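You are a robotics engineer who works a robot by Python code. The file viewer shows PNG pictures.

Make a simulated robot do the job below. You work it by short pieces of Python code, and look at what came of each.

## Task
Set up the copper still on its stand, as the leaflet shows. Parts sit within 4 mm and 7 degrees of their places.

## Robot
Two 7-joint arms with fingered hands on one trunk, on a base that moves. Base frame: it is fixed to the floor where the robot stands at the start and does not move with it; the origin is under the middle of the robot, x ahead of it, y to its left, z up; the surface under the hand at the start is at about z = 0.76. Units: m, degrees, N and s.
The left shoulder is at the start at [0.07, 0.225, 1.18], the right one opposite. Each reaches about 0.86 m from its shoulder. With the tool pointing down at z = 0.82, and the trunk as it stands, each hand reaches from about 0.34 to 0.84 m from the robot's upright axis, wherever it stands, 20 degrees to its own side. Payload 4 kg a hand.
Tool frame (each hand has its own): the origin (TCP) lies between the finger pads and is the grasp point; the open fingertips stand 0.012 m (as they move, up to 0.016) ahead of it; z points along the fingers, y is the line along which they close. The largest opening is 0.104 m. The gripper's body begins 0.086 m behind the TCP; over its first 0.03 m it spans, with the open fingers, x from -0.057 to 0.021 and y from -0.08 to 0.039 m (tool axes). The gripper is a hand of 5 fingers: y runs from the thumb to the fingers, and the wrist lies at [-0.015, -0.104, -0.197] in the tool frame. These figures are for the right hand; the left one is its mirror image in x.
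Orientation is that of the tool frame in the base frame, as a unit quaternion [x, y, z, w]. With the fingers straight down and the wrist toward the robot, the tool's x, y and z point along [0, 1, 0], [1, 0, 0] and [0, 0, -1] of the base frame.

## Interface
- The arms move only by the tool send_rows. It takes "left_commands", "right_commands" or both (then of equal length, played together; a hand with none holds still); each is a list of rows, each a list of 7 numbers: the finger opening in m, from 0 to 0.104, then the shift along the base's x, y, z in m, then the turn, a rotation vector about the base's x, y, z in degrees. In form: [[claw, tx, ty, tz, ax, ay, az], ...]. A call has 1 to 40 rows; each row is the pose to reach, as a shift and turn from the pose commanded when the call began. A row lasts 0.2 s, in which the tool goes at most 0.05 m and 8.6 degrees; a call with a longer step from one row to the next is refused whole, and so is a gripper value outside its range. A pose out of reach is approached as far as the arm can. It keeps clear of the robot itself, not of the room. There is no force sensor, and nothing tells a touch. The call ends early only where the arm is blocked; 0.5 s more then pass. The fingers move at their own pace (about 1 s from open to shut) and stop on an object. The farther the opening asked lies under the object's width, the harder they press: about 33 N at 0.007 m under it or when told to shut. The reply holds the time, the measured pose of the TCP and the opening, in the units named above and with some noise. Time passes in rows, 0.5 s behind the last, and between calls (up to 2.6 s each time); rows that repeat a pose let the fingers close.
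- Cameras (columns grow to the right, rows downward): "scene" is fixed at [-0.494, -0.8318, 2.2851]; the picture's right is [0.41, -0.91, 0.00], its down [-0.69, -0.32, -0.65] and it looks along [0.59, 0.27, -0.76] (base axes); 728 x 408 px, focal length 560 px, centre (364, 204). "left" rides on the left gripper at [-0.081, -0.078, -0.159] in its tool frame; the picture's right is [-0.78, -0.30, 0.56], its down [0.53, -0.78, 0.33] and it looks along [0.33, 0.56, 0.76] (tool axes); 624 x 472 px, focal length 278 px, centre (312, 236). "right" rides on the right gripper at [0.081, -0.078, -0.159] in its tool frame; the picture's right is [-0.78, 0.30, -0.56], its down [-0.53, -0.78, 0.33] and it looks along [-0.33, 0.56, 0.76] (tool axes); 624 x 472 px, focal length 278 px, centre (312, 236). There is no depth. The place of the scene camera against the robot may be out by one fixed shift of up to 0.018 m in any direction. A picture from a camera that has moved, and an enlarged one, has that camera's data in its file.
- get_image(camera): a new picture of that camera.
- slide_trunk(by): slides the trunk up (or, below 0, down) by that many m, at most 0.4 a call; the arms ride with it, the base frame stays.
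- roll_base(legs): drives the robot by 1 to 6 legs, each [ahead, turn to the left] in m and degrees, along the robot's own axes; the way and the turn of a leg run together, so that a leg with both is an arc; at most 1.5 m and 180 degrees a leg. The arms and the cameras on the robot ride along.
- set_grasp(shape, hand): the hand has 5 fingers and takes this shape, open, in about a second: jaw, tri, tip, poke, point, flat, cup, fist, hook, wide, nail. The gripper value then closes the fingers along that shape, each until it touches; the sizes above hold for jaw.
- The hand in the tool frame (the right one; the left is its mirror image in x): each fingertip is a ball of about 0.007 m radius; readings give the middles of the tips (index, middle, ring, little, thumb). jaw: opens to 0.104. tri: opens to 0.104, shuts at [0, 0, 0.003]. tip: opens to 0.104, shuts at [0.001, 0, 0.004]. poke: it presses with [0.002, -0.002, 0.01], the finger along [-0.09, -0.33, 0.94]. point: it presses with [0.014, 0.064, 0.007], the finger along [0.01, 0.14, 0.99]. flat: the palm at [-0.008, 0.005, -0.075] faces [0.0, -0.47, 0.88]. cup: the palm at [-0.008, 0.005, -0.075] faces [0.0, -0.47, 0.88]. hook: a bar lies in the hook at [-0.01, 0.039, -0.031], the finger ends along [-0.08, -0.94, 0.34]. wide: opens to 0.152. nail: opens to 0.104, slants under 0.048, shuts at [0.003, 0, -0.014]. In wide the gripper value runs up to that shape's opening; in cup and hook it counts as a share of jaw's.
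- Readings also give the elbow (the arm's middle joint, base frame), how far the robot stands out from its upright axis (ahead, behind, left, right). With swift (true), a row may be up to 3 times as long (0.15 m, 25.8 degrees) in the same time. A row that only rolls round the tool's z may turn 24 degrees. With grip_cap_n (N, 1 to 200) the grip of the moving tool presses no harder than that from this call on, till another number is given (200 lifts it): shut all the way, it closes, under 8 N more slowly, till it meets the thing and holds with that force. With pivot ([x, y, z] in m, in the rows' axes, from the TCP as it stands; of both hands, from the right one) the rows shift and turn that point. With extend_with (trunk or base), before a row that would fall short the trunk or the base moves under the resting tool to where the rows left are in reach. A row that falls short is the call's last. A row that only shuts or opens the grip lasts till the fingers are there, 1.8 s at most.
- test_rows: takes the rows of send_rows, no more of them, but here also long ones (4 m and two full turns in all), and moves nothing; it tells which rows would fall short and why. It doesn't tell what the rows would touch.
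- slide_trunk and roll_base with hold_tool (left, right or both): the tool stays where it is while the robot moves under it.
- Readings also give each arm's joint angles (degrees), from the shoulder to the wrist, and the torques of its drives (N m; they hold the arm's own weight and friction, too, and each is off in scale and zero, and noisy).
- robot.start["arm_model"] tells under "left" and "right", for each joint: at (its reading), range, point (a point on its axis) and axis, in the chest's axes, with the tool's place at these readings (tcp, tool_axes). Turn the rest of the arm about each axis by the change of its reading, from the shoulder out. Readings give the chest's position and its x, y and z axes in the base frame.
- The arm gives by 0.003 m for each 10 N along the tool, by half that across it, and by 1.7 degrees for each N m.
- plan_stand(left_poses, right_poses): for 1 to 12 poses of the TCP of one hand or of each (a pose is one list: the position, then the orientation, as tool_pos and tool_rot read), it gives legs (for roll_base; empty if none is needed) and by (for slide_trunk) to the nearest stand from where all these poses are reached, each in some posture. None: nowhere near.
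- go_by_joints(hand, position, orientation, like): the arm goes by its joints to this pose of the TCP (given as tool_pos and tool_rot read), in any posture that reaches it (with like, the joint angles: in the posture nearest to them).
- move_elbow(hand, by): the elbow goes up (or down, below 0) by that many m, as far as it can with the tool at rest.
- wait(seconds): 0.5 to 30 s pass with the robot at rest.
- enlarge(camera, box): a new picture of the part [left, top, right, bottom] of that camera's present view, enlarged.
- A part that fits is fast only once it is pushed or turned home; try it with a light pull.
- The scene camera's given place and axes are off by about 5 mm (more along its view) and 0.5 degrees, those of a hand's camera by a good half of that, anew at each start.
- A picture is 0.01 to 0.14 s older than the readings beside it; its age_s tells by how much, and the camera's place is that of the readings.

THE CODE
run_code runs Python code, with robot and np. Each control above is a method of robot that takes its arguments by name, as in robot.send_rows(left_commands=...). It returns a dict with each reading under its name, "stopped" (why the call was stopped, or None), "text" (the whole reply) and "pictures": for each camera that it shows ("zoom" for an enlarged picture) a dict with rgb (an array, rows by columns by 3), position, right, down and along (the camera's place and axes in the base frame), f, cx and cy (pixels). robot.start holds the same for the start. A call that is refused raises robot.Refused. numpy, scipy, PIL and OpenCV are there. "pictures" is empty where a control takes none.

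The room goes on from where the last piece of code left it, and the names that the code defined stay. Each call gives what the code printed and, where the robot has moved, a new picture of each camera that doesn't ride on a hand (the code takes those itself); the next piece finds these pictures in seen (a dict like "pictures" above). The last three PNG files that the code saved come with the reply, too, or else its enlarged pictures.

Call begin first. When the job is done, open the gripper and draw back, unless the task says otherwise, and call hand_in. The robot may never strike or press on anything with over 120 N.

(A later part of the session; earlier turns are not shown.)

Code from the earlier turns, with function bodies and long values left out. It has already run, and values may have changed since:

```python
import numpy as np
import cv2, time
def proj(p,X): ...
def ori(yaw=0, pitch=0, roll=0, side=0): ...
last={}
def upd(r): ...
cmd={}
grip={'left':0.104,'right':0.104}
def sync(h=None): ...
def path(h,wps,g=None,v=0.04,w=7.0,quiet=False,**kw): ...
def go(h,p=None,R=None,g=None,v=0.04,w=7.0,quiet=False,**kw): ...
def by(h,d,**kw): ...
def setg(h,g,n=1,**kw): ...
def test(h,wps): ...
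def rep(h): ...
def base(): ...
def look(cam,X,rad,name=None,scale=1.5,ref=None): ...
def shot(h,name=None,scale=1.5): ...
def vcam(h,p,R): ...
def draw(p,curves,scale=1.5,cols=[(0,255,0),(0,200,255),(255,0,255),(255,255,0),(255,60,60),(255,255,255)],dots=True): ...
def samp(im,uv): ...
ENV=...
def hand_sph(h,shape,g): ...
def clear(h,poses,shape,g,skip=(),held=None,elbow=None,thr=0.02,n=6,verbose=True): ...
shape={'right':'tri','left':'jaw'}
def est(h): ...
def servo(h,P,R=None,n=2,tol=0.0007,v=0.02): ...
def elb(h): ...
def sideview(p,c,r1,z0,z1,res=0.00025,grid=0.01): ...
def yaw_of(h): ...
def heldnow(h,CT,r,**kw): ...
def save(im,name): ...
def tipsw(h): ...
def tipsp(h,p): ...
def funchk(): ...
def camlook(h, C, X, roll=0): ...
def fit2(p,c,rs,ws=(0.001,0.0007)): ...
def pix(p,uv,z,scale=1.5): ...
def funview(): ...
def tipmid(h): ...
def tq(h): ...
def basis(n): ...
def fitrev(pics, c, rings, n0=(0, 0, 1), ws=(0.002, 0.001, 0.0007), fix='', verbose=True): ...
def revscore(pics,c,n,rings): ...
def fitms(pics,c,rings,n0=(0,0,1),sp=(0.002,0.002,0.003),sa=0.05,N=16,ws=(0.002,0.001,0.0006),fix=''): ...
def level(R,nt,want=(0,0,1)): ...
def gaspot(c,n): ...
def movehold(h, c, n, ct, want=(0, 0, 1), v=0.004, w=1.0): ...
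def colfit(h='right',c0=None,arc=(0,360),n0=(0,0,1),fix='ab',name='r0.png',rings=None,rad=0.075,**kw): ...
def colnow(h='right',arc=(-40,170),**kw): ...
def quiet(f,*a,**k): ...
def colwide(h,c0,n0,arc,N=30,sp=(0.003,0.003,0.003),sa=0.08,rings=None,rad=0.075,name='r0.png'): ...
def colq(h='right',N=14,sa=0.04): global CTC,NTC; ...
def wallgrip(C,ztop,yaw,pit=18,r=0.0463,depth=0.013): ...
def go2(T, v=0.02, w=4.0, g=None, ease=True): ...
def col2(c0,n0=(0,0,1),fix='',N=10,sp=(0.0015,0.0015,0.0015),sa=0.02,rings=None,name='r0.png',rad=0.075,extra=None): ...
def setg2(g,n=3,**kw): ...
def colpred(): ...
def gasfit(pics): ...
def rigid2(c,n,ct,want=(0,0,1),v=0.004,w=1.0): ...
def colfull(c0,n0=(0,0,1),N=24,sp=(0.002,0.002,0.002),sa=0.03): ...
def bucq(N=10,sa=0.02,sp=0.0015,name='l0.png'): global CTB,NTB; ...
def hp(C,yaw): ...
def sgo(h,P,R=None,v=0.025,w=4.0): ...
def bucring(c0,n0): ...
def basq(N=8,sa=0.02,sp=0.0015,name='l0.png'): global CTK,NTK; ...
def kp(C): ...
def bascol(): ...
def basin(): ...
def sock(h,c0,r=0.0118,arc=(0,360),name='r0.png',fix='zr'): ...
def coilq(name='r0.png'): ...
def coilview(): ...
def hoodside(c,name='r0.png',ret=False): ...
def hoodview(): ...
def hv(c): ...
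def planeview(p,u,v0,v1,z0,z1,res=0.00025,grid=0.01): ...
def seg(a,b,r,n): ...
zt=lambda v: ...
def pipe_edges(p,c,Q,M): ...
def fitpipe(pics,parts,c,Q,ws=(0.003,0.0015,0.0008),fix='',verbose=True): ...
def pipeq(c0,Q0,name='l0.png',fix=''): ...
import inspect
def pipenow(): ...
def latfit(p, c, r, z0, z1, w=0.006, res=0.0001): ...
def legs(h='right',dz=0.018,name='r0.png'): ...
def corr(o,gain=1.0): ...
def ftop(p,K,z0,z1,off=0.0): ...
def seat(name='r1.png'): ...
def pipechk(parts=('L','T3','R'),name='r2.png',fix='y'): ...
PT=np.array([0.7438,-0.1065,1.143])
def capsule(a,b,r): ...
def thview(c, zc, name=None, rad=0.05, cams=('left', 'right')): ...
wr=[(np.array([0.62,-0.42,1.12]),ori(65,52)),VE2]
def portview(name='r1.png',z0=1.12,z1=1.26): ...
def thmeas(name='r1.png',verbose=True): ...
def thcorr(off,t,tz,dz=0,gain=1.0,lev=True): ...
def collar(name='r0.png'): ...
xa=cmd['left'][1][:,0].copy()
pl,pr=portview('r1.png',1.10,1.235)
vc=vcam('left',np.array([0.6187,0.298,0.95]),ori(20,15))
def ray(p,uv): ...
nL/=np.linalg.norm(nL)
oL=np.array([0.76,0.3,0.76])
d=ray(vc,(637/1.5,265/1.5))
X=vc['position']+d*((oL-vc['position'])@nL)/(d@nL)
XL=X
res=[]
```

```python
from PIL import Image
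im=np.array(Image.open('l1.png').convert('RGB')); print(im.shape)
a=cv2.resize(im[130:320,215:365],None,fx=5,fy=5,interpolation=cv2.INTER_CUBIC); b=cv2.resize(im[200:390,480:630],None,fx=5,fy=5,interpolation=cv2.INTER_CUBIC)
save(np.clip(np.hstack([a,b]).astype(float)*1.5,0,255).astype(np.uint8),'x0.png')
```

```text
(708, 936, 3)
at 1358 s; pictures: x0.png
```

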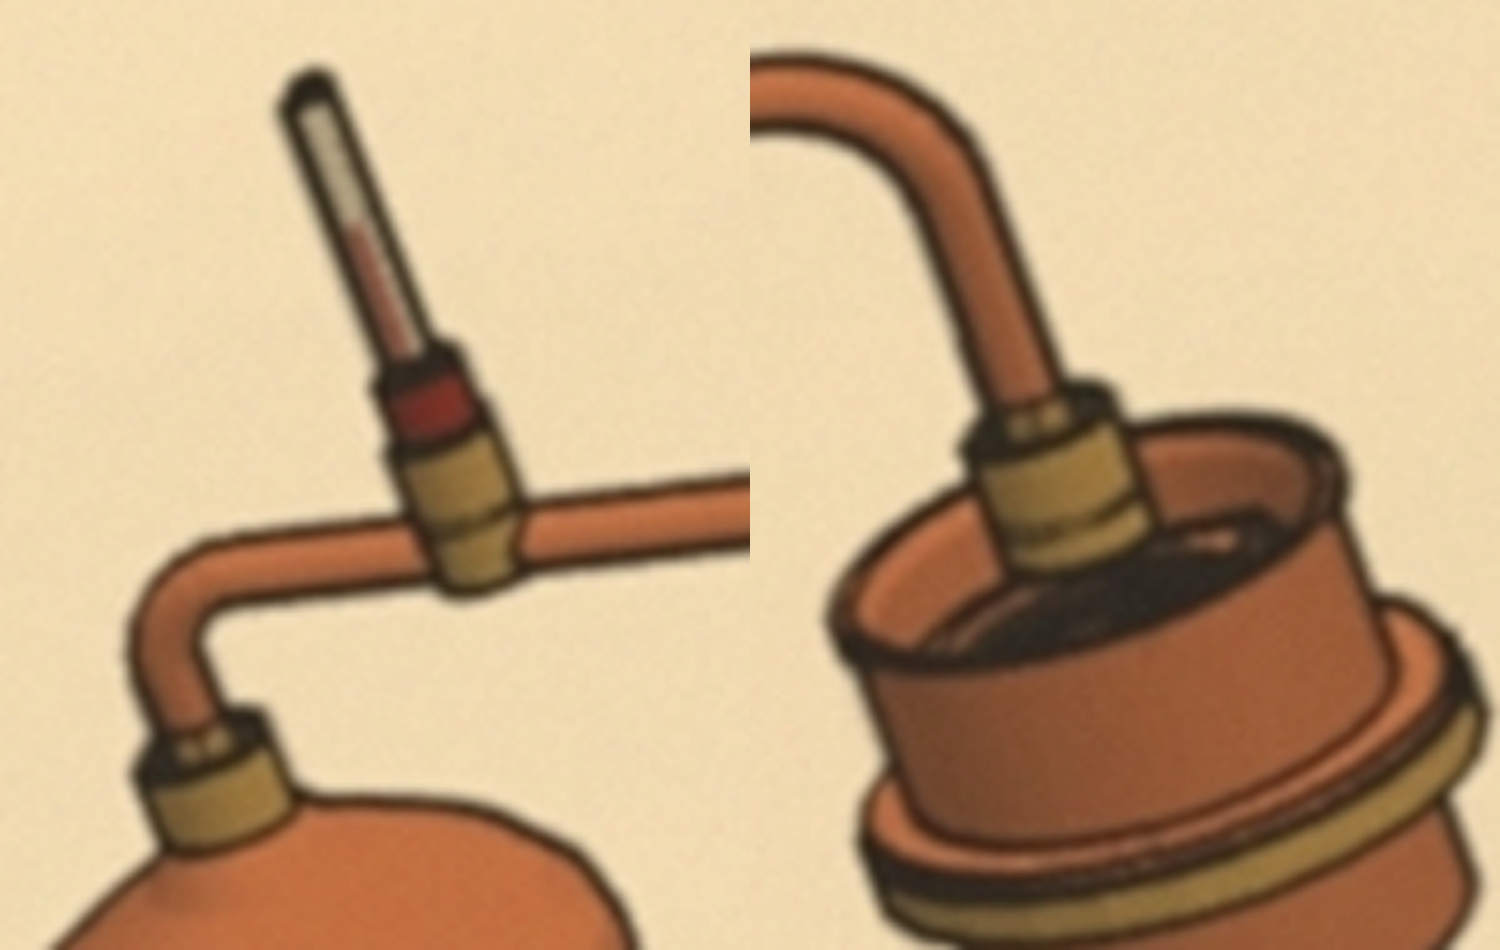

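```python
ENV['therm']=capsule((0.745,-0.1067,1.14),(0.745,-0.1067,1.216),0.0075)
Rk=ori(-30,19)
P1=np.array([0.72,-0.07,1.27]); r=test('left',[(P1,Rk),(np.array([0.745,-0.1067,1.25]),Rk),(np.array([0.745,-0.1067,1.215]),Rk)])
by('left',(0,0,0.02),v=0.01,quiet=True); go('left',P1,Rk,v=0.02,w=4)
r=upd(robot.set_grasp(shape='poke',hand='left')); grip['left']=0.104; shape['left']='poke'; print(r['text'][:900])
print(last['left_fingertips'],last['left_finger_gap'])
pr=look('right',[0.735,-0.09,1.25],0.09,'r0.png'); shot('left','l0.png');
```

```text
every row is in reach
left fingertips at the last pose, as now bent (base frame): [[0.658, -0.375, 1.214], [0.649, -0.349, 1.27], [0.66, -0.335, 1.276], [0.667, -0.324, 1.282], [0.655, -0.367, 1.212]]
left pos [ 0.7206 -0.0686  1.2706] err mm [0.6 1.4 0.6] rot err [0.2 0.  0. ] gap 0.0 J [47.5, 24.9, -42.8, 118.3, 33.7, -77.6, 27.3] elb [0.4576 0.2454 1.2489]
clock: 1361.9
left_tool_pos: [0.6476, -0.326, 1.2711]
left_tool_rot: [0.931, 0.327, 0.056, 0.152]
left_finger_gap: 0.0
left_shape: poke
left_fingertips: [[-0.0006, 0.0062, 0.0049], [0.0086, -0.0036, -0.0423], [0.0251, -0.0074, -0.0487], [0.0379, -0.0077, -0.0553], [-0.0119, 0.0001, -0.0385]]
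left_joint angles: [47.5, 24.9, -42.8, 118.1, 33.8, -77.6, 27.3]
left_joint torques: [13.89, 1.02, 5.16, 3.19, -0.45, 0.88, 0.03]
left_elbow: [0.5171, 0.0587, 1.2482]
right_tool_pos: [0.5124, -0.6717, 1.1297]
right_tool_rot: [0.327, 0.825, 0.427, 0.17]
right_finger_gap: 0.0399
right_shape: tri
right_fingertips: [[0.0093, 0.0277, 0.004], [-0.0096, 0.0279, 0.0041], [-0.0256, -0.0068, -0.0562], [-0.0354, -0.0081, -0.0611], [-0.0002, -0.0296, 0.0041]]
right_joint angles: [15.2, 43.6, -3.6, 61.4, 136.5, -81.8, -98.6]
right_joint torques: [8.28, 8.56, 5.03, 3.2, 0.87, -0.15, 0.02]
right_elbow: [0.126, -0.6
[[-0.0006, 0.0062, 0.0049], [0.0086, -0.0036, -0.0423], [0.0251, -0.0074, -0.0487], [0.0379, -0.0077, -0.0553], [-0.0119, 0.0001, -0.0385]] 0.0
at 1362 s; pictures: scene, r0.png, l0.png
```

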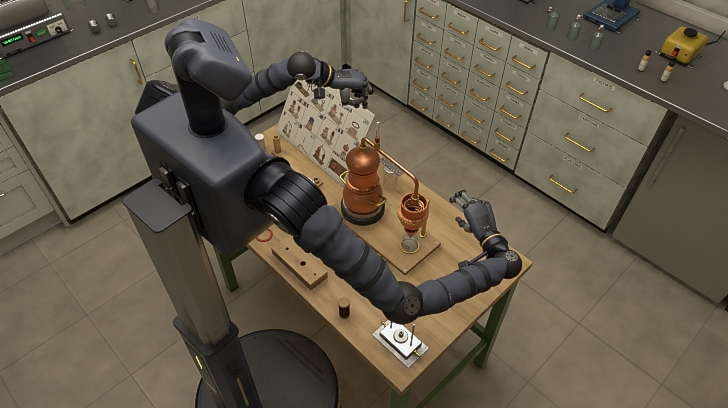

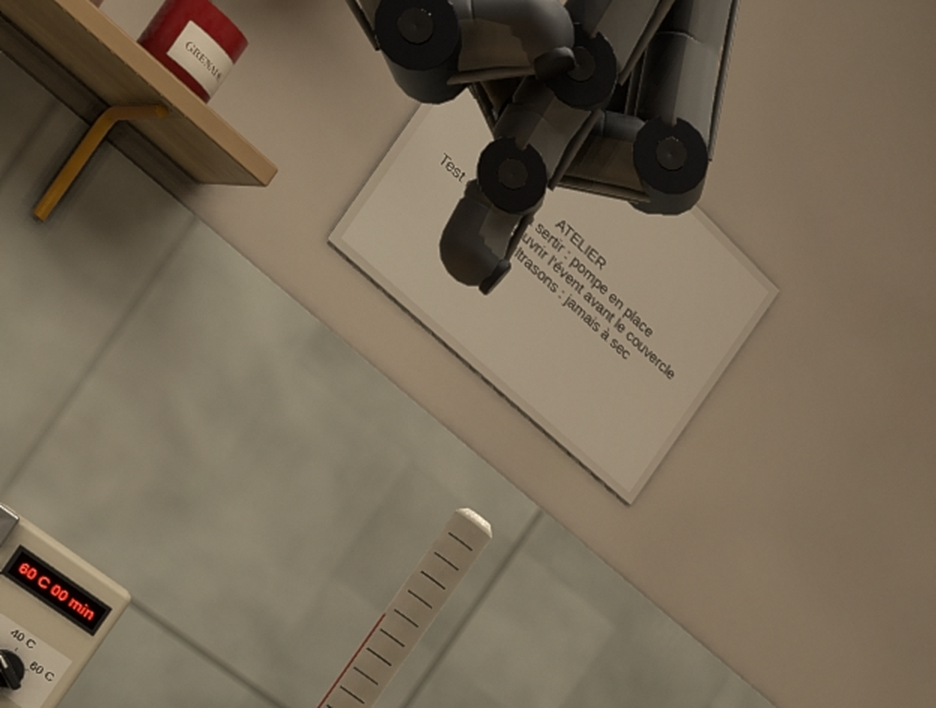

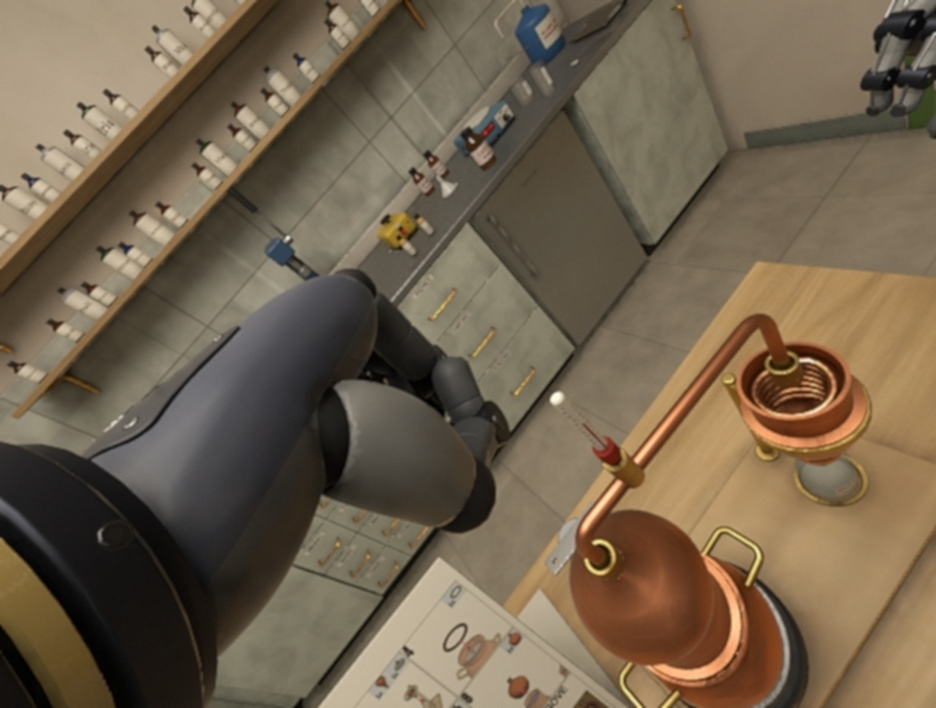

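```python
setg('left',0.104,n=2,quiet=True,grip_cap_n=30); print(last['left_fingertips'])
setg('left',0.0,n=3,quiet=True); print(last['left_fingertips'])
TT=np.array([0.7448,-0.1076,1.2215])
pl=look('left',TT,0.03); T,tp,tR=tipsp('left',pl); tipT=np.array(last['left_fingertips'][0])
Pk=TT+[0,0,0.007+0.015]-Rk@tipT
go('left',Pk+[0,0,0.01],Rk,v=0.012,quiet=True); go('left',Pk,Rk,v=0.005,quiet=True); servo('left',Pk,Rk)
def pokeview(z0=1.195,z1=1.27):
    pl=look('left',TT+[0,0,0.005],0.03); pr=look('right',TT+[0,0,0.01],0.04); T,tp,tR=tipsp('left',pl); print('tip',T[0])
    save(np.hstack([sideview(p,TT,0.022,z0,z1,res=0.0001,grid=0.005) for p in (pl,pr)]),'r1.png'); save(draw(pl,[T[0],TT]),'l0.png'); return pl,pr,T[0]
pl,pr,t0=pokeview()
```

```text
[[-0.0028, -0.0015, 0.0029], [0.0089, -0.0041, -0.0465], [0.0251, -0.0068, -0.0553], [0.0374, -0.0086, -0.0621], [-0.0063, -0.0041, -0.0407]]
[[-0.0036, -0.0001, 0.0028], [0.0089, -0.0041, -0.0465], [0.0251, -0.0068, -0.0553], [0.0374, -0.0086, -0.0621], [-0.0061, -0.0029, -0.0411]]
servo err mm [-1.1 -0.1 -0.3] rot [ 0.  -0.1  0.1]
tip [ 0.7437 -0.1077  1.2432]
elev 42.96534030342817
elev -8.447781727197231
at 1368 s; pictures: scene, r1.png, l0.png
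```

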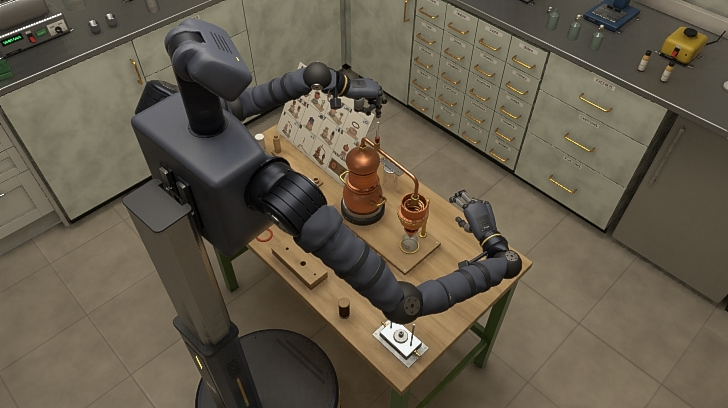

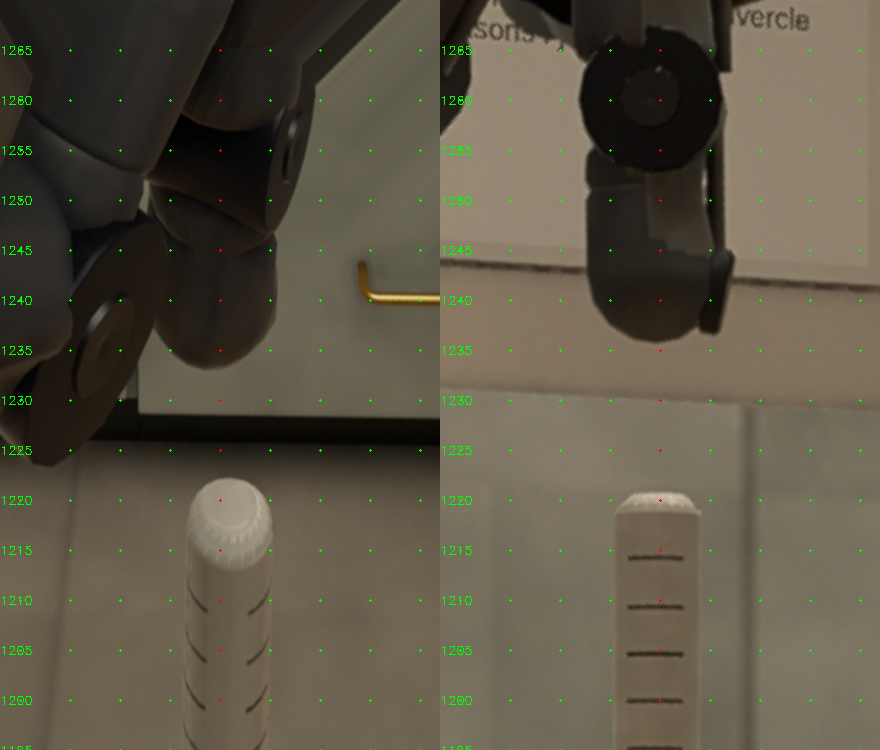

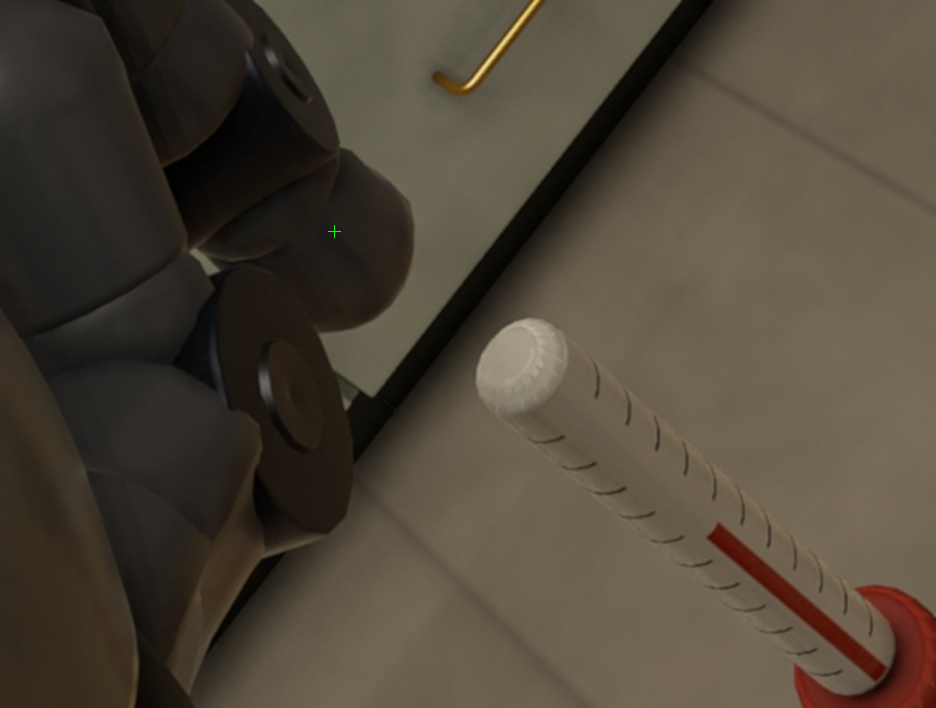

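```python
by('left',(-0.0002,-0.0016,-0.012),v=0.003,quiet=True); upd(robot.wait(seconds=1.0)); print(last['left_fingertips'][0],tq('left'),est('left')[0]-cmd['left'][0])
pl,pr,t0=pokeview()
```

```text
[-0.0036, -0.0001, 0.0028] [14.58  0.22  5.53  3.7  -0.41  0.81 -0.05] [0.0007 0.0004 0.0007]
tip [ 0.7448 -0.1098  1.232 ]
elev 40.729329588427774
elev -8.44832256498405
at 1370 s; pictures: scene, r1.png, l0.png
```

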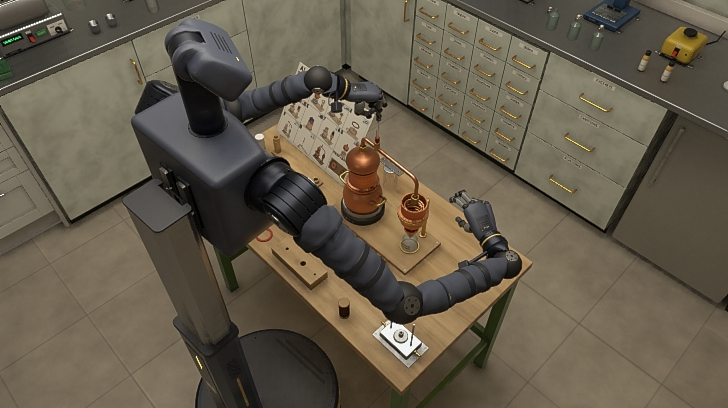

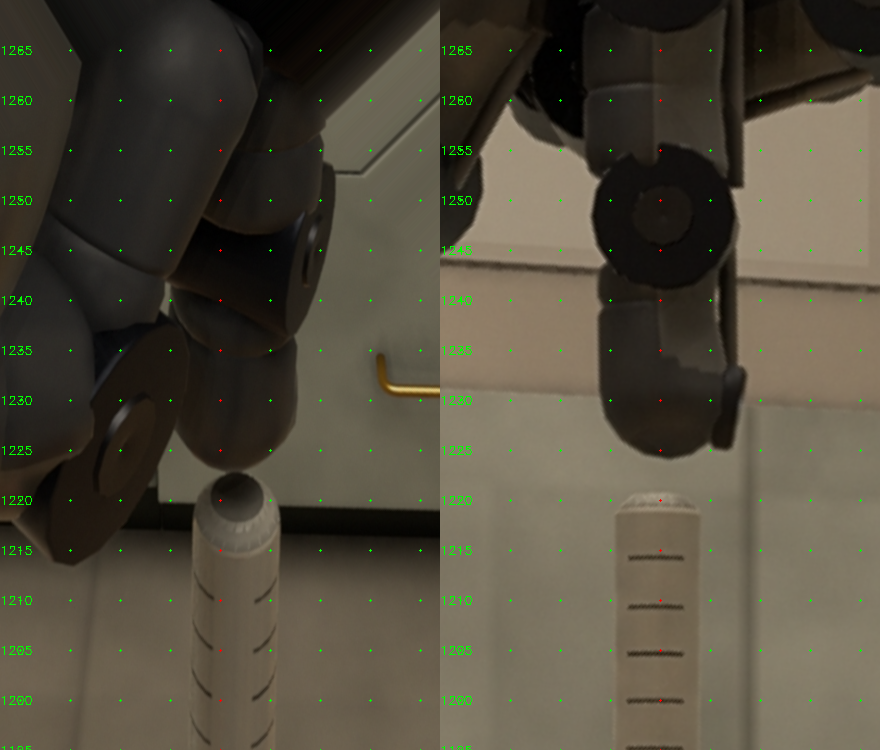

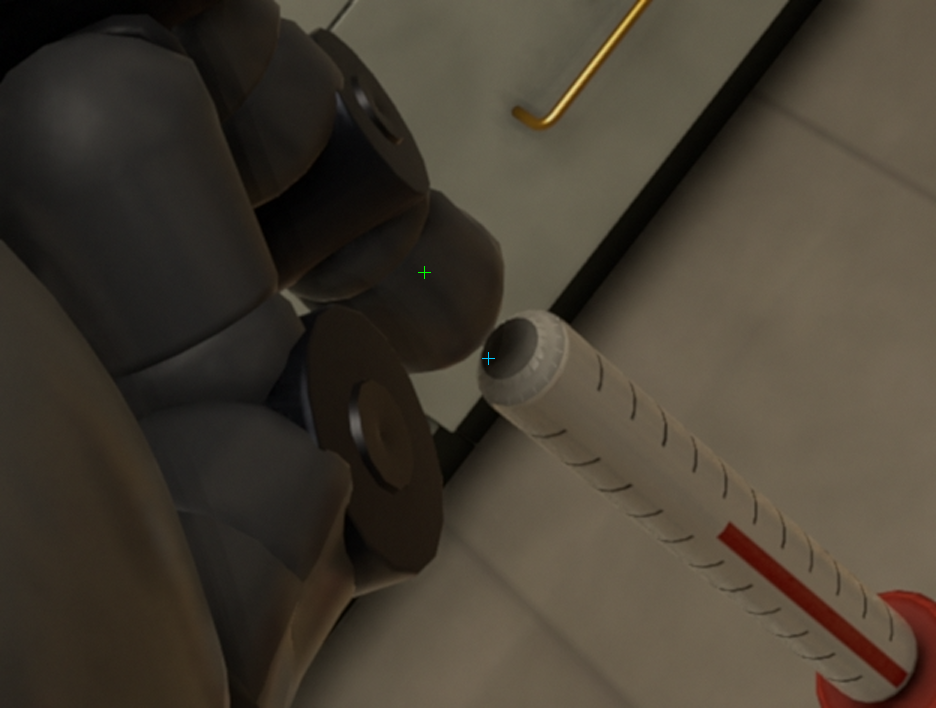

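```python
def pressmeas(name='r0.png'):
    pr=look('right',PT+[0,0,0.04],0.065)
    po=latfit(pr,PT,0.0089,1.129,1.138,w=0.007); to=latfit(pr,PT,0.0042,1.195,1.205,w=0.008); co=latfit(pr,PT,0.0074,1.148,1.154,w=0.008)
    zs=np.arange(1.135,1.168,0.0001); P=np.c_[np.full(len(zs),PT[0]),np.full(len(zs),PT[1]),zs]; e=po[2]
    I=np.mean([samp(np.asarray(pr['rgb']).astype(np.float32),proj(pr,(P+e*(co[0]+s))[None]))[0] for s in (-0.0052,0.0052)],0)
    red=(I[:,1]/(I[:,0]+1)<0.45); zr=zs[red][[0,-1]] if red.any() else np.zeros(2)
    print('port %.1f top %.1f red %.4f..%.4f'%(po[0]*1e3,to[0]*1e3,*zr),'est-cmd',np.round((est('left')[0]-cmd['left'][0])*1e3,1),'tip',last['left_fingertips'][0],'tq',tq('left')[:4])
    return po[0],to[0],zr[0],sideview(pr,PT,0.016,1.105,1.25,res=0.00018,grid=0.005)
ims=[]
by('left',(-0.0011,-0.0003,-0.0035),v=0.002,quiet=True); upd(robot.wait(seconds=0.5)); p0,t0,z0,im=pressmeas(); ims.append(im)
for i in range(4):
    by('left',(0,0,-0.002),v=0.002,quiet=True); p1,t1,z1,im=pressmeas(); ims.append(im)
    if abs(p1-p0)>0.0018 or abs(t1-t0)>0.003 or z1<1.1423: break
save(np.hstack(ims),'r0.png')
```

```text
port 0.5 top 0.9 red 1.1463..1.1600 est-cmd [ 0.1 -0.8  0.6] tip [-0.0036, -0.0001, 0.0028] tq [13.48  0.41  5.18  3.76]
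elev -2.1933031928885973
port 0.3 top 0.4 red 1.1464..1.1600 est-cmd [ 0.1 -0.4  2. ] tip [-0.0036, -0.0001, 0.0028] tq [13.96 -0.42  5.64  3.63]
elev -2.181730862306751
port 0.3 top -0.1 red 1.1464..1.1599 est-cmd [-0.4  0.2  2. ] tip [-0.0018, -0.0005, 0.003] tq [13.48  1.14  4.96  2.91]
elev -2.1790144895589334
port 0.4 top 0.8 red 1.1465..1.1599 est-cmd [0.2 0.3 3.9] tip [-0.0018, -0.0005, 0.003] tq [11.94  1.42  3.97  2.43]
elev -2.184609623712044
port 0.2 top 1.3 red 1.1463..1.1598 est-cmd [-0.4  1.1  5.6] tip [-0.0029, 0.0013, 0.0029] tq [11.58  0.3   3.01  2.03]
elev -2.1053443800922764
at 1374 s; pictures: scene, r0.png
```

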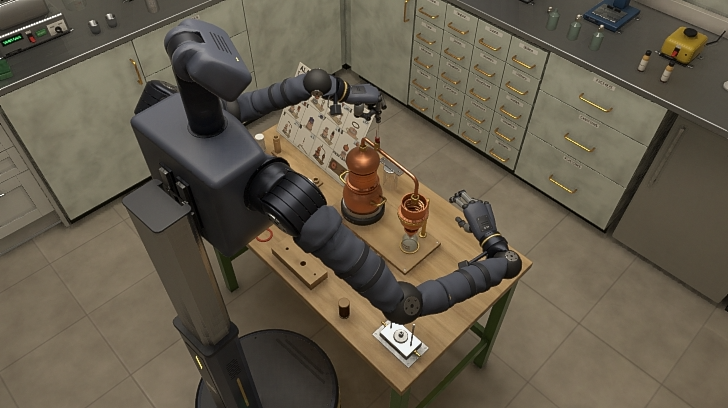

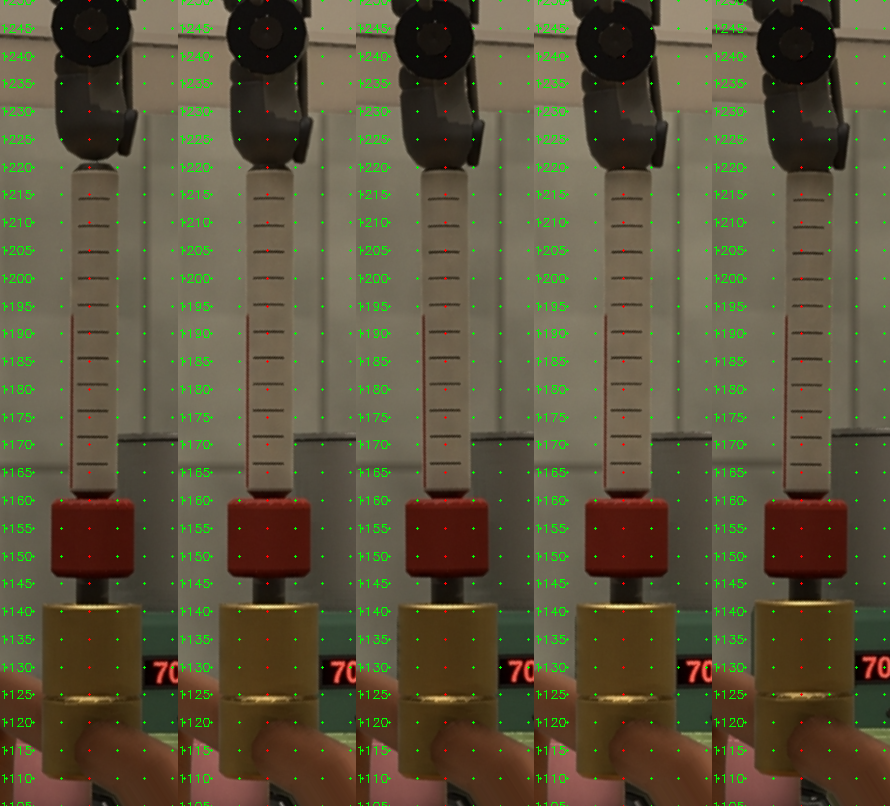

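```python
ims=[]
p1,t1,z1,im=pressmeas(); ims.append(im)
for i in range(3):
    by('left',(0,0,-0.002),v=0.002,quiet=True); p1,t1,z1,im=pressmeas(); ims.append(im)
    if abs(p1-p0)>0.0018 or abs(t1-t0)>0.003 or z1<1.1428: break
save(np.hstack(ims),'r0.png'); pl=look('left',TT-[0,0,0.02],0.045,'l0.png')
```

```text
port 0.2 top 1.3 red 1.1463..1.1598 est-cmd [-0.4  1.1  5.6] tip [-0.0029, 0.0013, 0.0029] tq [11.58  0.3   3.01  2.03]
elev -2.1053443800922764
port 0.2 top 1.9 red 1.1458..1.1593 est-cmd [-0.7  0.4  7.3] tip [-0.0021, 0.0016, 0.0035] tq [11.56  1.35  3.08  1.18]
elev -2.0990972582348197
port 0.3 top 0.8 red 1.1422..1.1558 est-cmd [-0.2  0.4  5. ] tip [-0.0017, -0.0003, 0.0029] tq [11.95  0.45  2.76  2.56]
elev -2.1053066797817017
at 1375 s; pictures: scene, r0.png, l0.png
```

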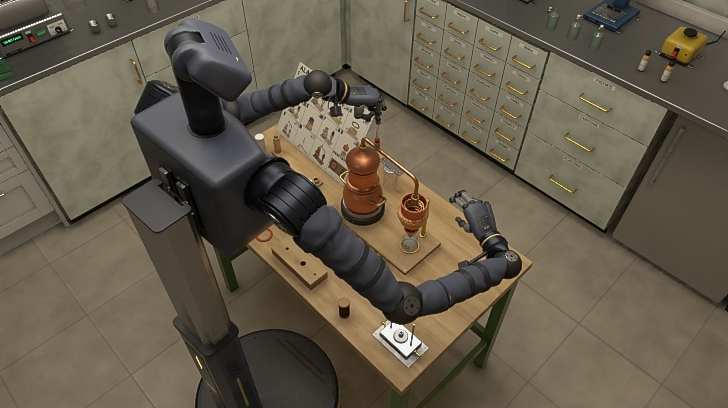

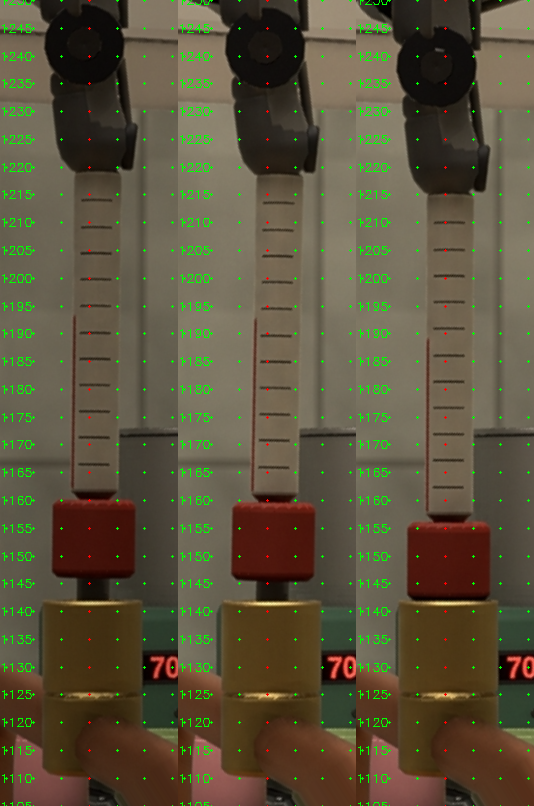

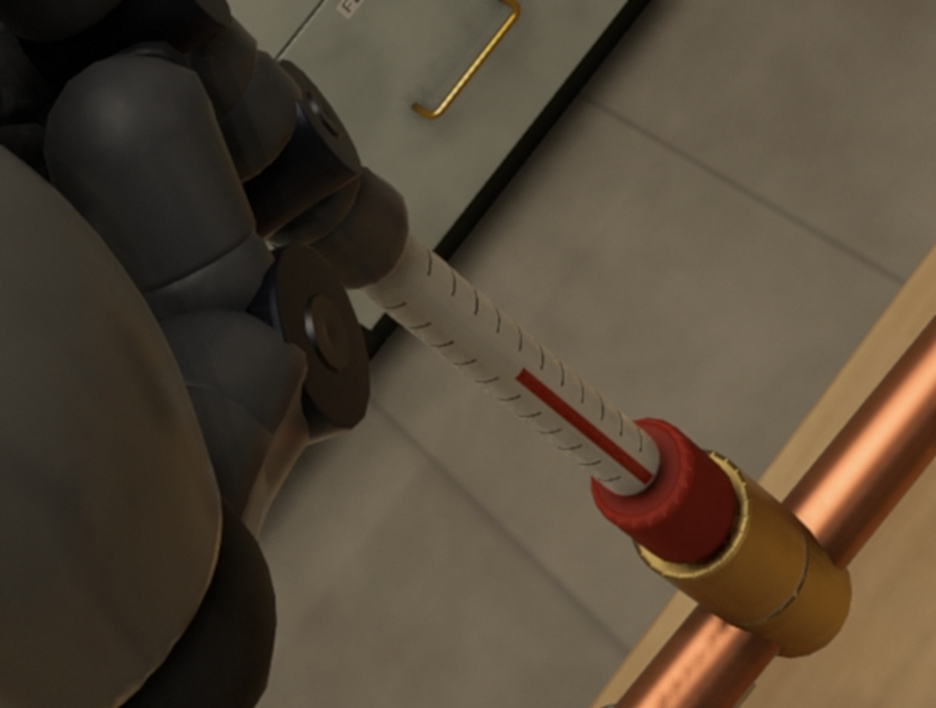

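```python
ims=[]
by('left',(0,0,-0.0015),v=0.002,quiet=True); ims.append(pressmeas()[3])
by('left',(0,0,0.010),v=0.003,quiet=True); ims.append(pressmeas()[3])
by('left',(0,0,0.03),v=0.01,quiet=True); upd(robot.wait(seconds=2.0)); ims.append(pressmeas()[3])
save(np.hstack(ims),'r0.png')
zc=collar('r1.png'); c2,Q2=pipechk(parts=('L','P','T1','T2','Tm','T3','R'))
```

```text
port 0.2 top 1.5 red 1.1421..1.1556 est-cmd [-0.1  1.5  5.7] tip [-0.0023, 0.0017, 0.0032] tq [10.57  2.5   2.97  1.77]
elev -2.081968689163607
port 1.5 top 1.7 red 1.1427..1.1562 est-cmd [1.4 1.9 2. ] tip [-0.0015, 0.0027, 0.0041] tq [14.79  0.04  5.63  3.63]
elev -2.062496223407768
port 1.6 top 2.0 red 1.1427..1.1562 est-cmd [1.6 1.3 1.6] tip [-0.0015, 0.0003, 0.004] tq [15.04  0.39  5.46  2.98]
elev -2.0740595101558337
elev 1.652112861065667
red from 1.1428 to 1.1561 tcp [ 0.7457 -0.1056  1.2586] cmd [ 0.7441 -0.1069  1.257 ]
pipe [ 0.7468 -0.1668  1.1103] rot [-0.3  0.   1.1] med 0.09 inl 0.97
at 1380 s; pictures: scene, r0.png, r1.png, r2.png
```

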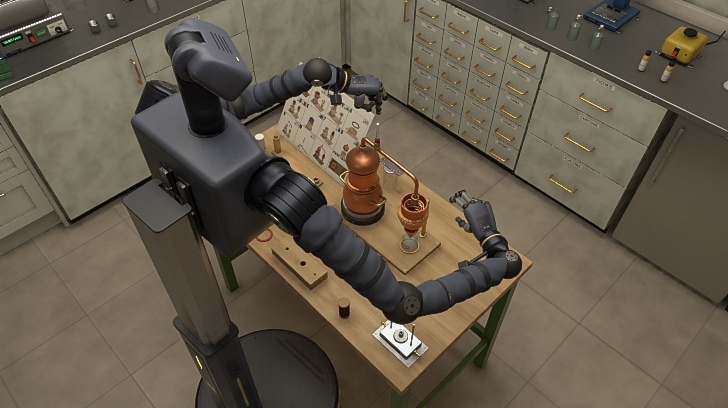

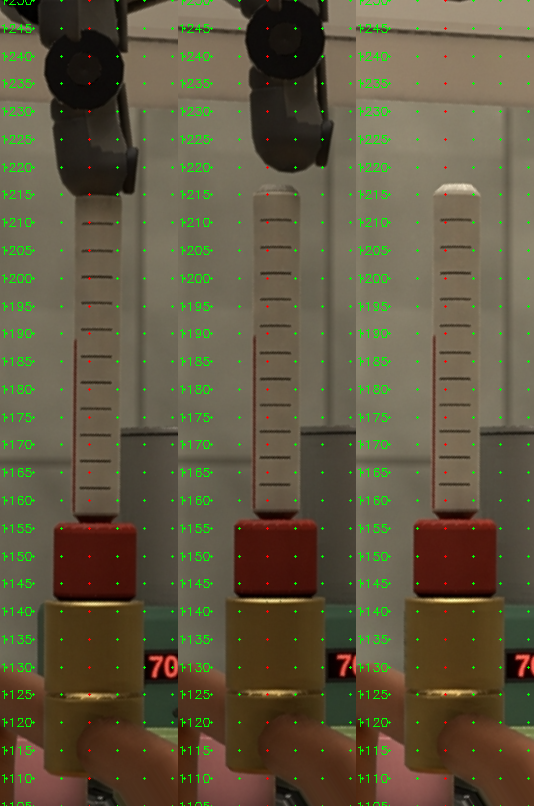

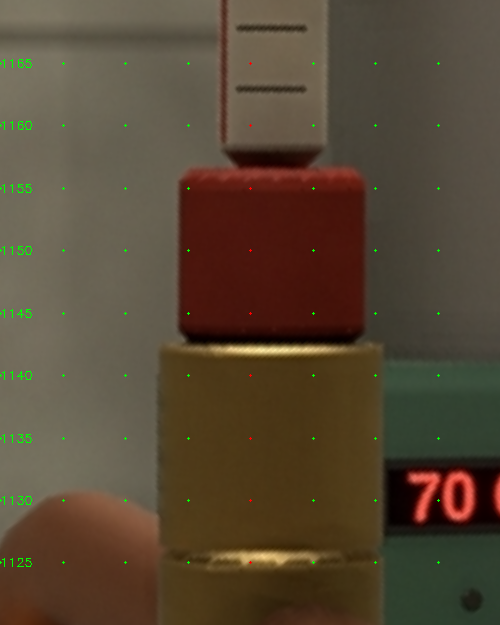

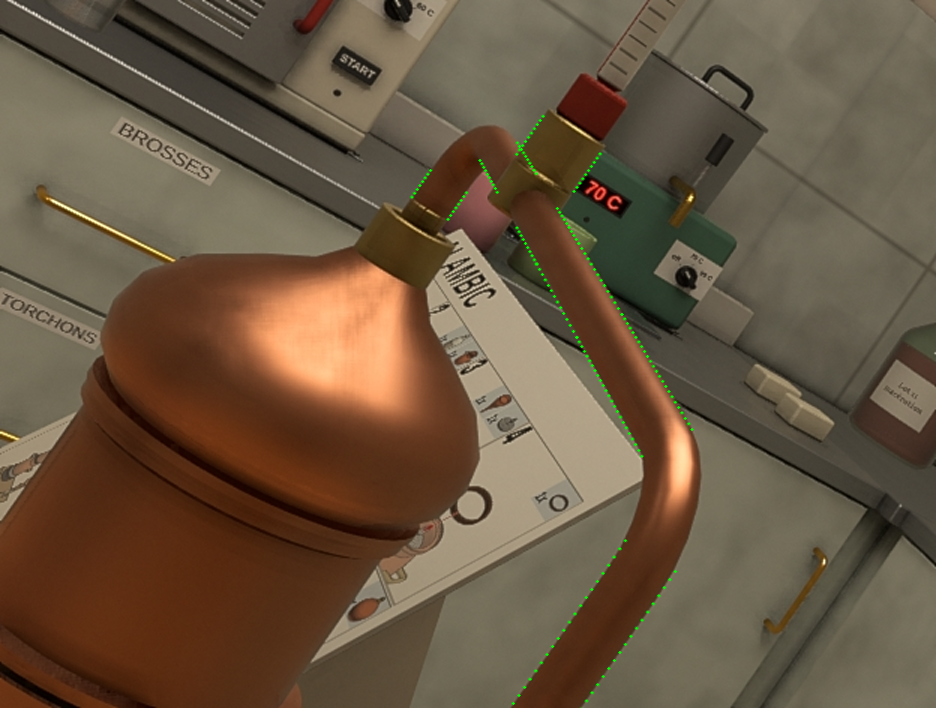

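```python
wl=[(np.array([0.66,0.0,1.28]),Rk),(np.array([0.56,0.17,1.24]),ori(-10,20))]
clear('left',[cmd['left']]+wl,'tip',0.0,thr=0.03); r=test('left',wl)
path('left',wl,v=0.03,w=6)
r=upd(robot.set_grasp(shape='jaw',hand='left')); grip['left']=0.104; shape['left']='jaw'
wr=[(np.array([0.62,-0.42,1.09]),ori(45,55)),(np.array([0.56,-0.33,0.985]),ori(22,57))]
clear('right',[cmd['right']]+wr,'tri',0.04,thr=0.05); r=test('right',wr)
if 'every row' in r['text']:
    path('right',wr,v=0.03,w=6); upd(robot.wait(seconds=0.5)); shot('right','r2.png')
    pr=look('right',[0.745,-0.047,0.99],0.11); save(sideview(pr,[0.745,-0.047],0.1,0.87,1.11,res=0.00025),'r0.png')
    pr=look('right',[0.747,-0.271,0.92],0.125); save(sideview(pr,[0.747,-0.271],0.075,0.77,1.05,res=0.0003),'r1.png')
```

```text
clear: therm 22mm @0.00 [ 0 -7  3]
left hand would fall short: row 2 (row 2: joint 4 at its end (1 is at the shoulder); short by 0.095 m and 9.0 degrees; the last pose is in reach with the trunk moved by -0.2 m; with extend_with the robot looks for a place from which the rows are in reach)
left fingertips at the last pose, as now bent (base frame): [[0.584, -0.047, 1.238], [0.572, -0.027, 1.284], [0.575, -0.01, 1.291], [0.578, 0.002, 1.297], [0.567, -0.041, 1.279]]
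left hand would fall short: row 9, 10, 11, 12 (row 9: joint 4 at its end (1 is at the shoulder); short by 0.017 m and 2.0 degrees; the last pose is in reach with the trunk moved by -0.2 m; with extend_with the robot looks for a place from which the rows are in reach)
left fingertips at the last pose, as now bent (base frame): [[0.584, -0.047, 1.238], [0.572, -0.027, 1.284], [0.575, -0.01, 1.291], [0.578, 0.002, 1.297], [0.567, -0.041, 1.279]]
Traceback (most recent call last):
  File "code248", line 3, in <module>
    path('left',wl,v=0.03,w=6)
    ~~~~^^^^^^^^^^^^^^^^^^^^^^
  File "code6", line 35, in path
    def path(h,wps,g=None,v=0.04,w=7.0,quiet=False,**kw): return play(h,mkrows(h,wps,g,v,w),quiet,**kw)
                                                                 ~~~~^^^^^^^^^^^^^^^^^^^^^^^^^^^^^^^^^^
  File "code13", line 11, in play
    print(t['text']); raise Stop('unreachable')
                      ^^^^^^^^^^^^^^^^^^^^^^^^^
Stop: unreachable
at 1380 s; pictures: scene
```

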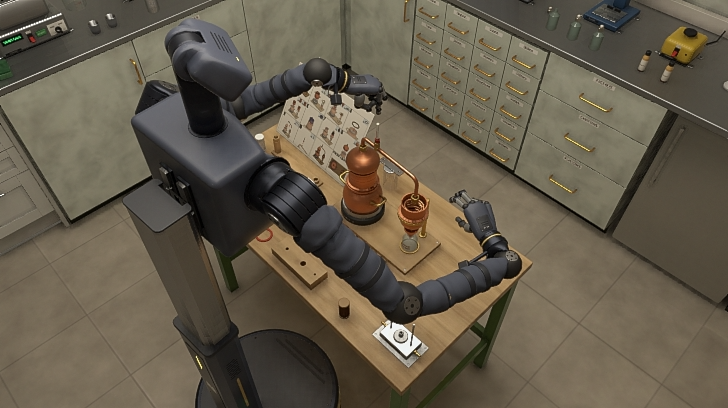

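```python
wl=[(np.array([0.71,0.0,1.27]),Rk),(np.array([0.68,0.12,1.20]),ori(-15,15)),(np.array([0.62,0.20,1.08]),ori(-10,15))]
clear('left',[cmd['left']]+wl,'tip',0.0,thr=0.04); r=test('left',wl)
path('left',wl,v=0.03,w=6)
r=upd(robot.set_grasp(shape='jaw',hand='left')); grip['left']=0.104; shape['left']='jaw'
wr=[(np.array([0.62,-0.42,1.09]),ori(45,55)),(np.array([0.56,-0.33,0.985]),ori(22,57))]
clear('right',[cmd['right']]+wr,'tri',0.04,thr=0.05); r=test('right',wr)
if 'every row' in r['text']:
    path('right',wr,v=0.03,w=6); upd(robot.wait(seconds=0.5)); shot('right','r2.png')
    pr=look('right',[0.745,-0.047,0.99],0.11); save(sideview(pr,[0.745,-0.047],0.1,0.87,1.11,res=0.00025),'r0.png')
    pr=look('right',[0.747,-0.271,0.92],0.125); save(sideview(pr,[0.747,-0.271],0.075,0.77,1.05,res=0.0003),'r1.png')
```

```text
clear: therm 22mm @0.00 [ 0 -7  3]
every row is in reach
left fingertips at the last pose, as now bent (base frame): [[0.651, -0.041, 1.078], [0.642, -0.023, 1.126], [0.646, -0.007, 1.133], [0.649, 0.005, 1.139], [0.636, -0.037, 1.12]]
left pos [0.6193 0.2014 1.0817] err mm [-0.7  1.4  1.7] rot err [0.1 0.1 0. ] gap 0.0 J [-10.1, 63.0, -15.9, 123.2, 23.4, -38.8, 38.6] elb [0.2043 0.3958 1.2849]
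clear: free
every row is in reach
right fingertips at the last pose, as now bent (base frame): [[0.421, -0.501, 1.006], [0.421, -0.519, 1.006], [0.352, -0.536, 1.009], [0.347, -0.547, 1.012], [0.389, -0.51, 0.959]]
right pos [ 0.5626 -0.328   0.9828] err mm [ 2.6  2.  -2.2] rot err [-0.1  0.2 -0.3] gap 0.0399 J [-33.4, 0.6, 14.3, 96.6, 136.0, -44.1, -133.7] elb [ 0.0976 -0.3625  1.1566]
elev 2.0341238030370237
elev 14.001694052921996
at 1393 s; pictures: scene, r2.png, r0.png, r1.png
```

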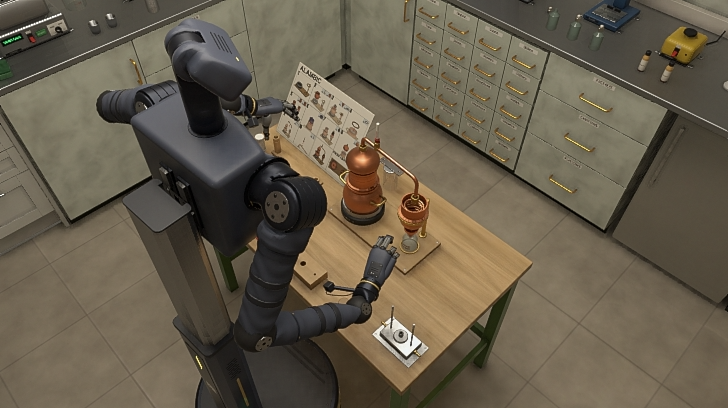

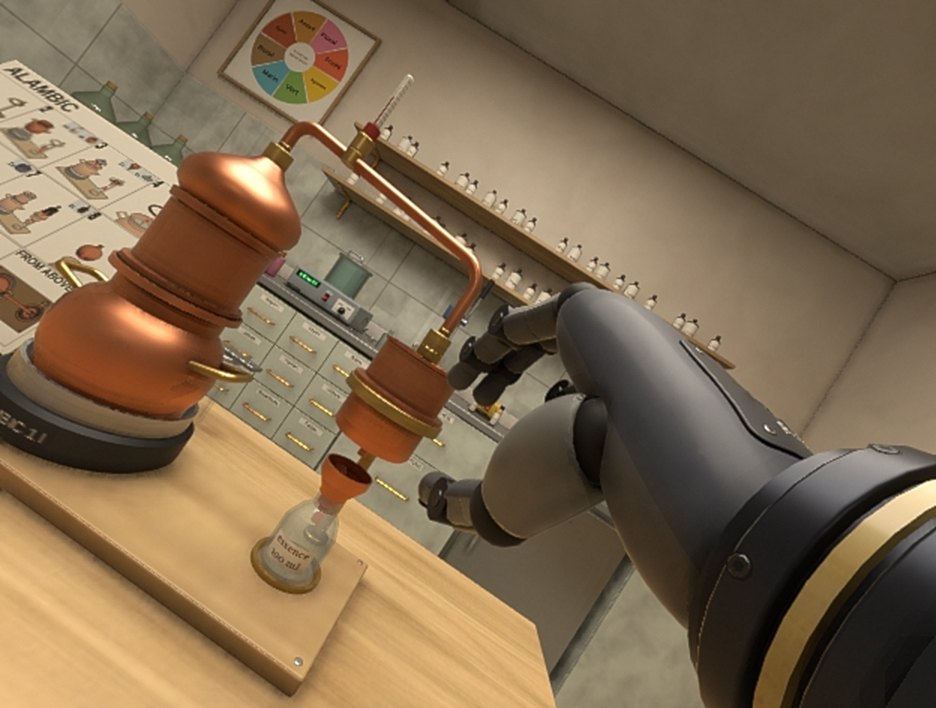

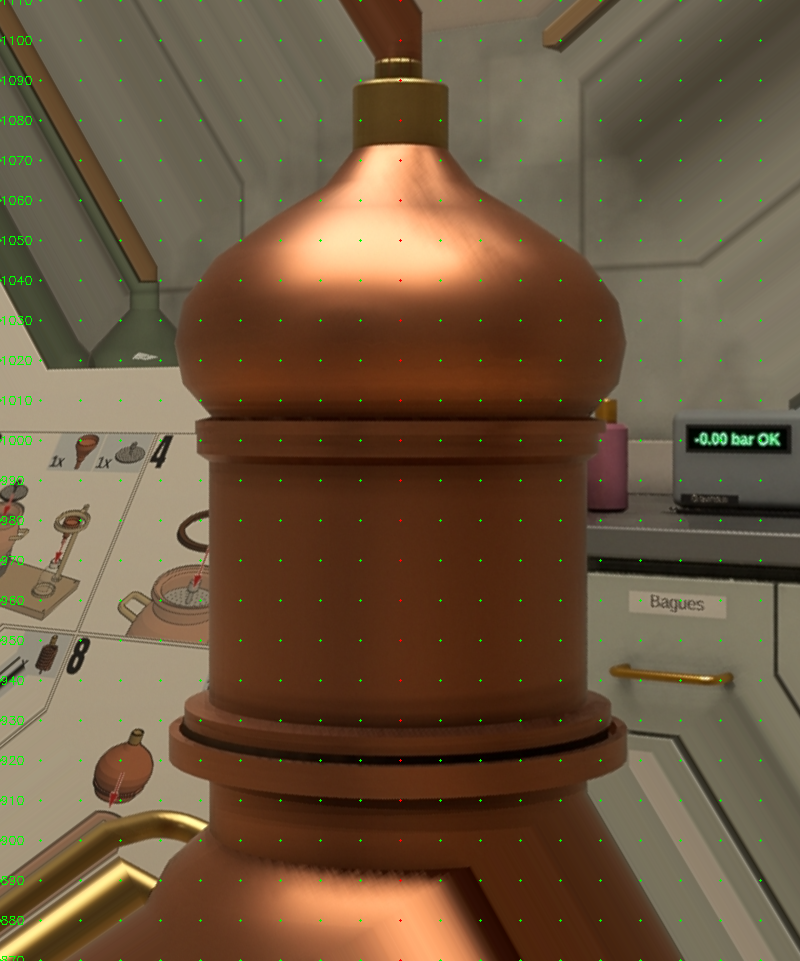

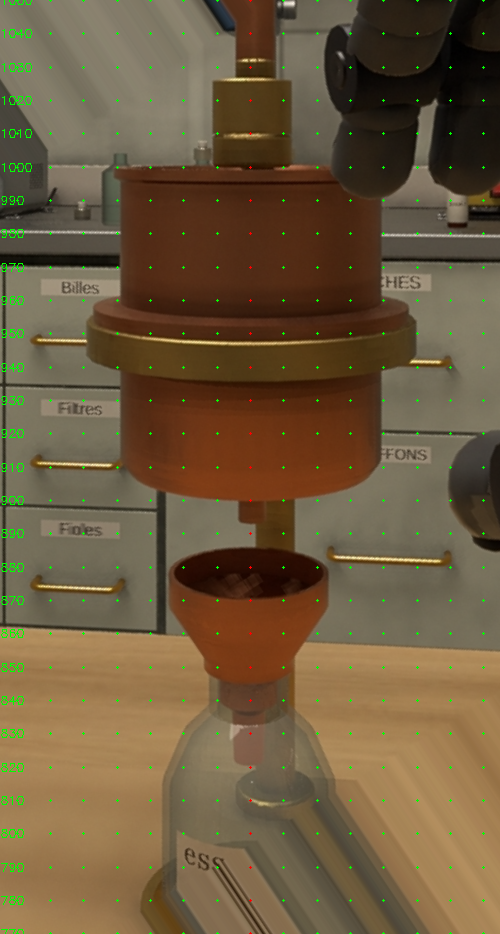

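```python
wr=[(np.array([0.58,-0.40,1.09]),ori(15,40))]
clear('right',[cmd['right']]+wr,'tri',0.04,thr=0.05); path('right',wr,v=0.03,w=6)
r=upd(robot.set_grasp(shape='jaw',hand='right')); grip['right']=0.104; shape['right']='jaw'
setg('right',0.104,quiet=True); setg('left',0.104,quiet=True)
r=upd(robot.roll_base(legs=[[-0.2,0.0]])); sync(); print(r['stopped'],base()); rep('left'); rep('right')
upd(robot.wait(seconds=3.0))
s0=np.asarray(robot.start['pictures']['scene']['rgb']); s1=np.asarray(robot.get_image(camera='scene')['pictures']['scene']['rgb'])
crop=lambda a:cv2.resize(a[50:400,200:550],None,fx=2.1,fy=2.1,interpolation=cv2.INTER_CUBIC)
save(np.hstack([crop(s0),crop(s1)]),'x0.png'); shot('right','r0.png'); shot('left','l0.png');
```

```text
clear: free
right pos [ 0.5817 -0.399   1.0896] err mm [ 1.7  1.  -0.4] rot err [ 0.2  0.1 -0.1] gap 0.0399 J [-47.1, 39.8, 7.7, 127.5, 130.9, 6.8, -96.3] elb [ 0.1017 -0.5654  1.2534]
None [-0.0167 -0.1373  3.6   ]
left pos [0.4236 0.189  1.0791] err mm [0. 0. 0.] rot err [0. 0. 0.] gap 0.0972 J [-10.0, 63.1, -15.9, 123.3, 23.5, -38.9, 38.5] elb [0.009  0.385  1.2854]
right pos [ 0.3856 -0.4098  1.0906] err mm [0. 0. 0.] rot err [0. 0. 0.] gap 0.101 J [-47.1, 40.1, 7.5, 127.6, 130.8, 7.3, -96.6] elb [-0.0899 -0.5796  1.2567]
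at 1411 s; pictures: scene, x0.png, r0.png, l0.png
```

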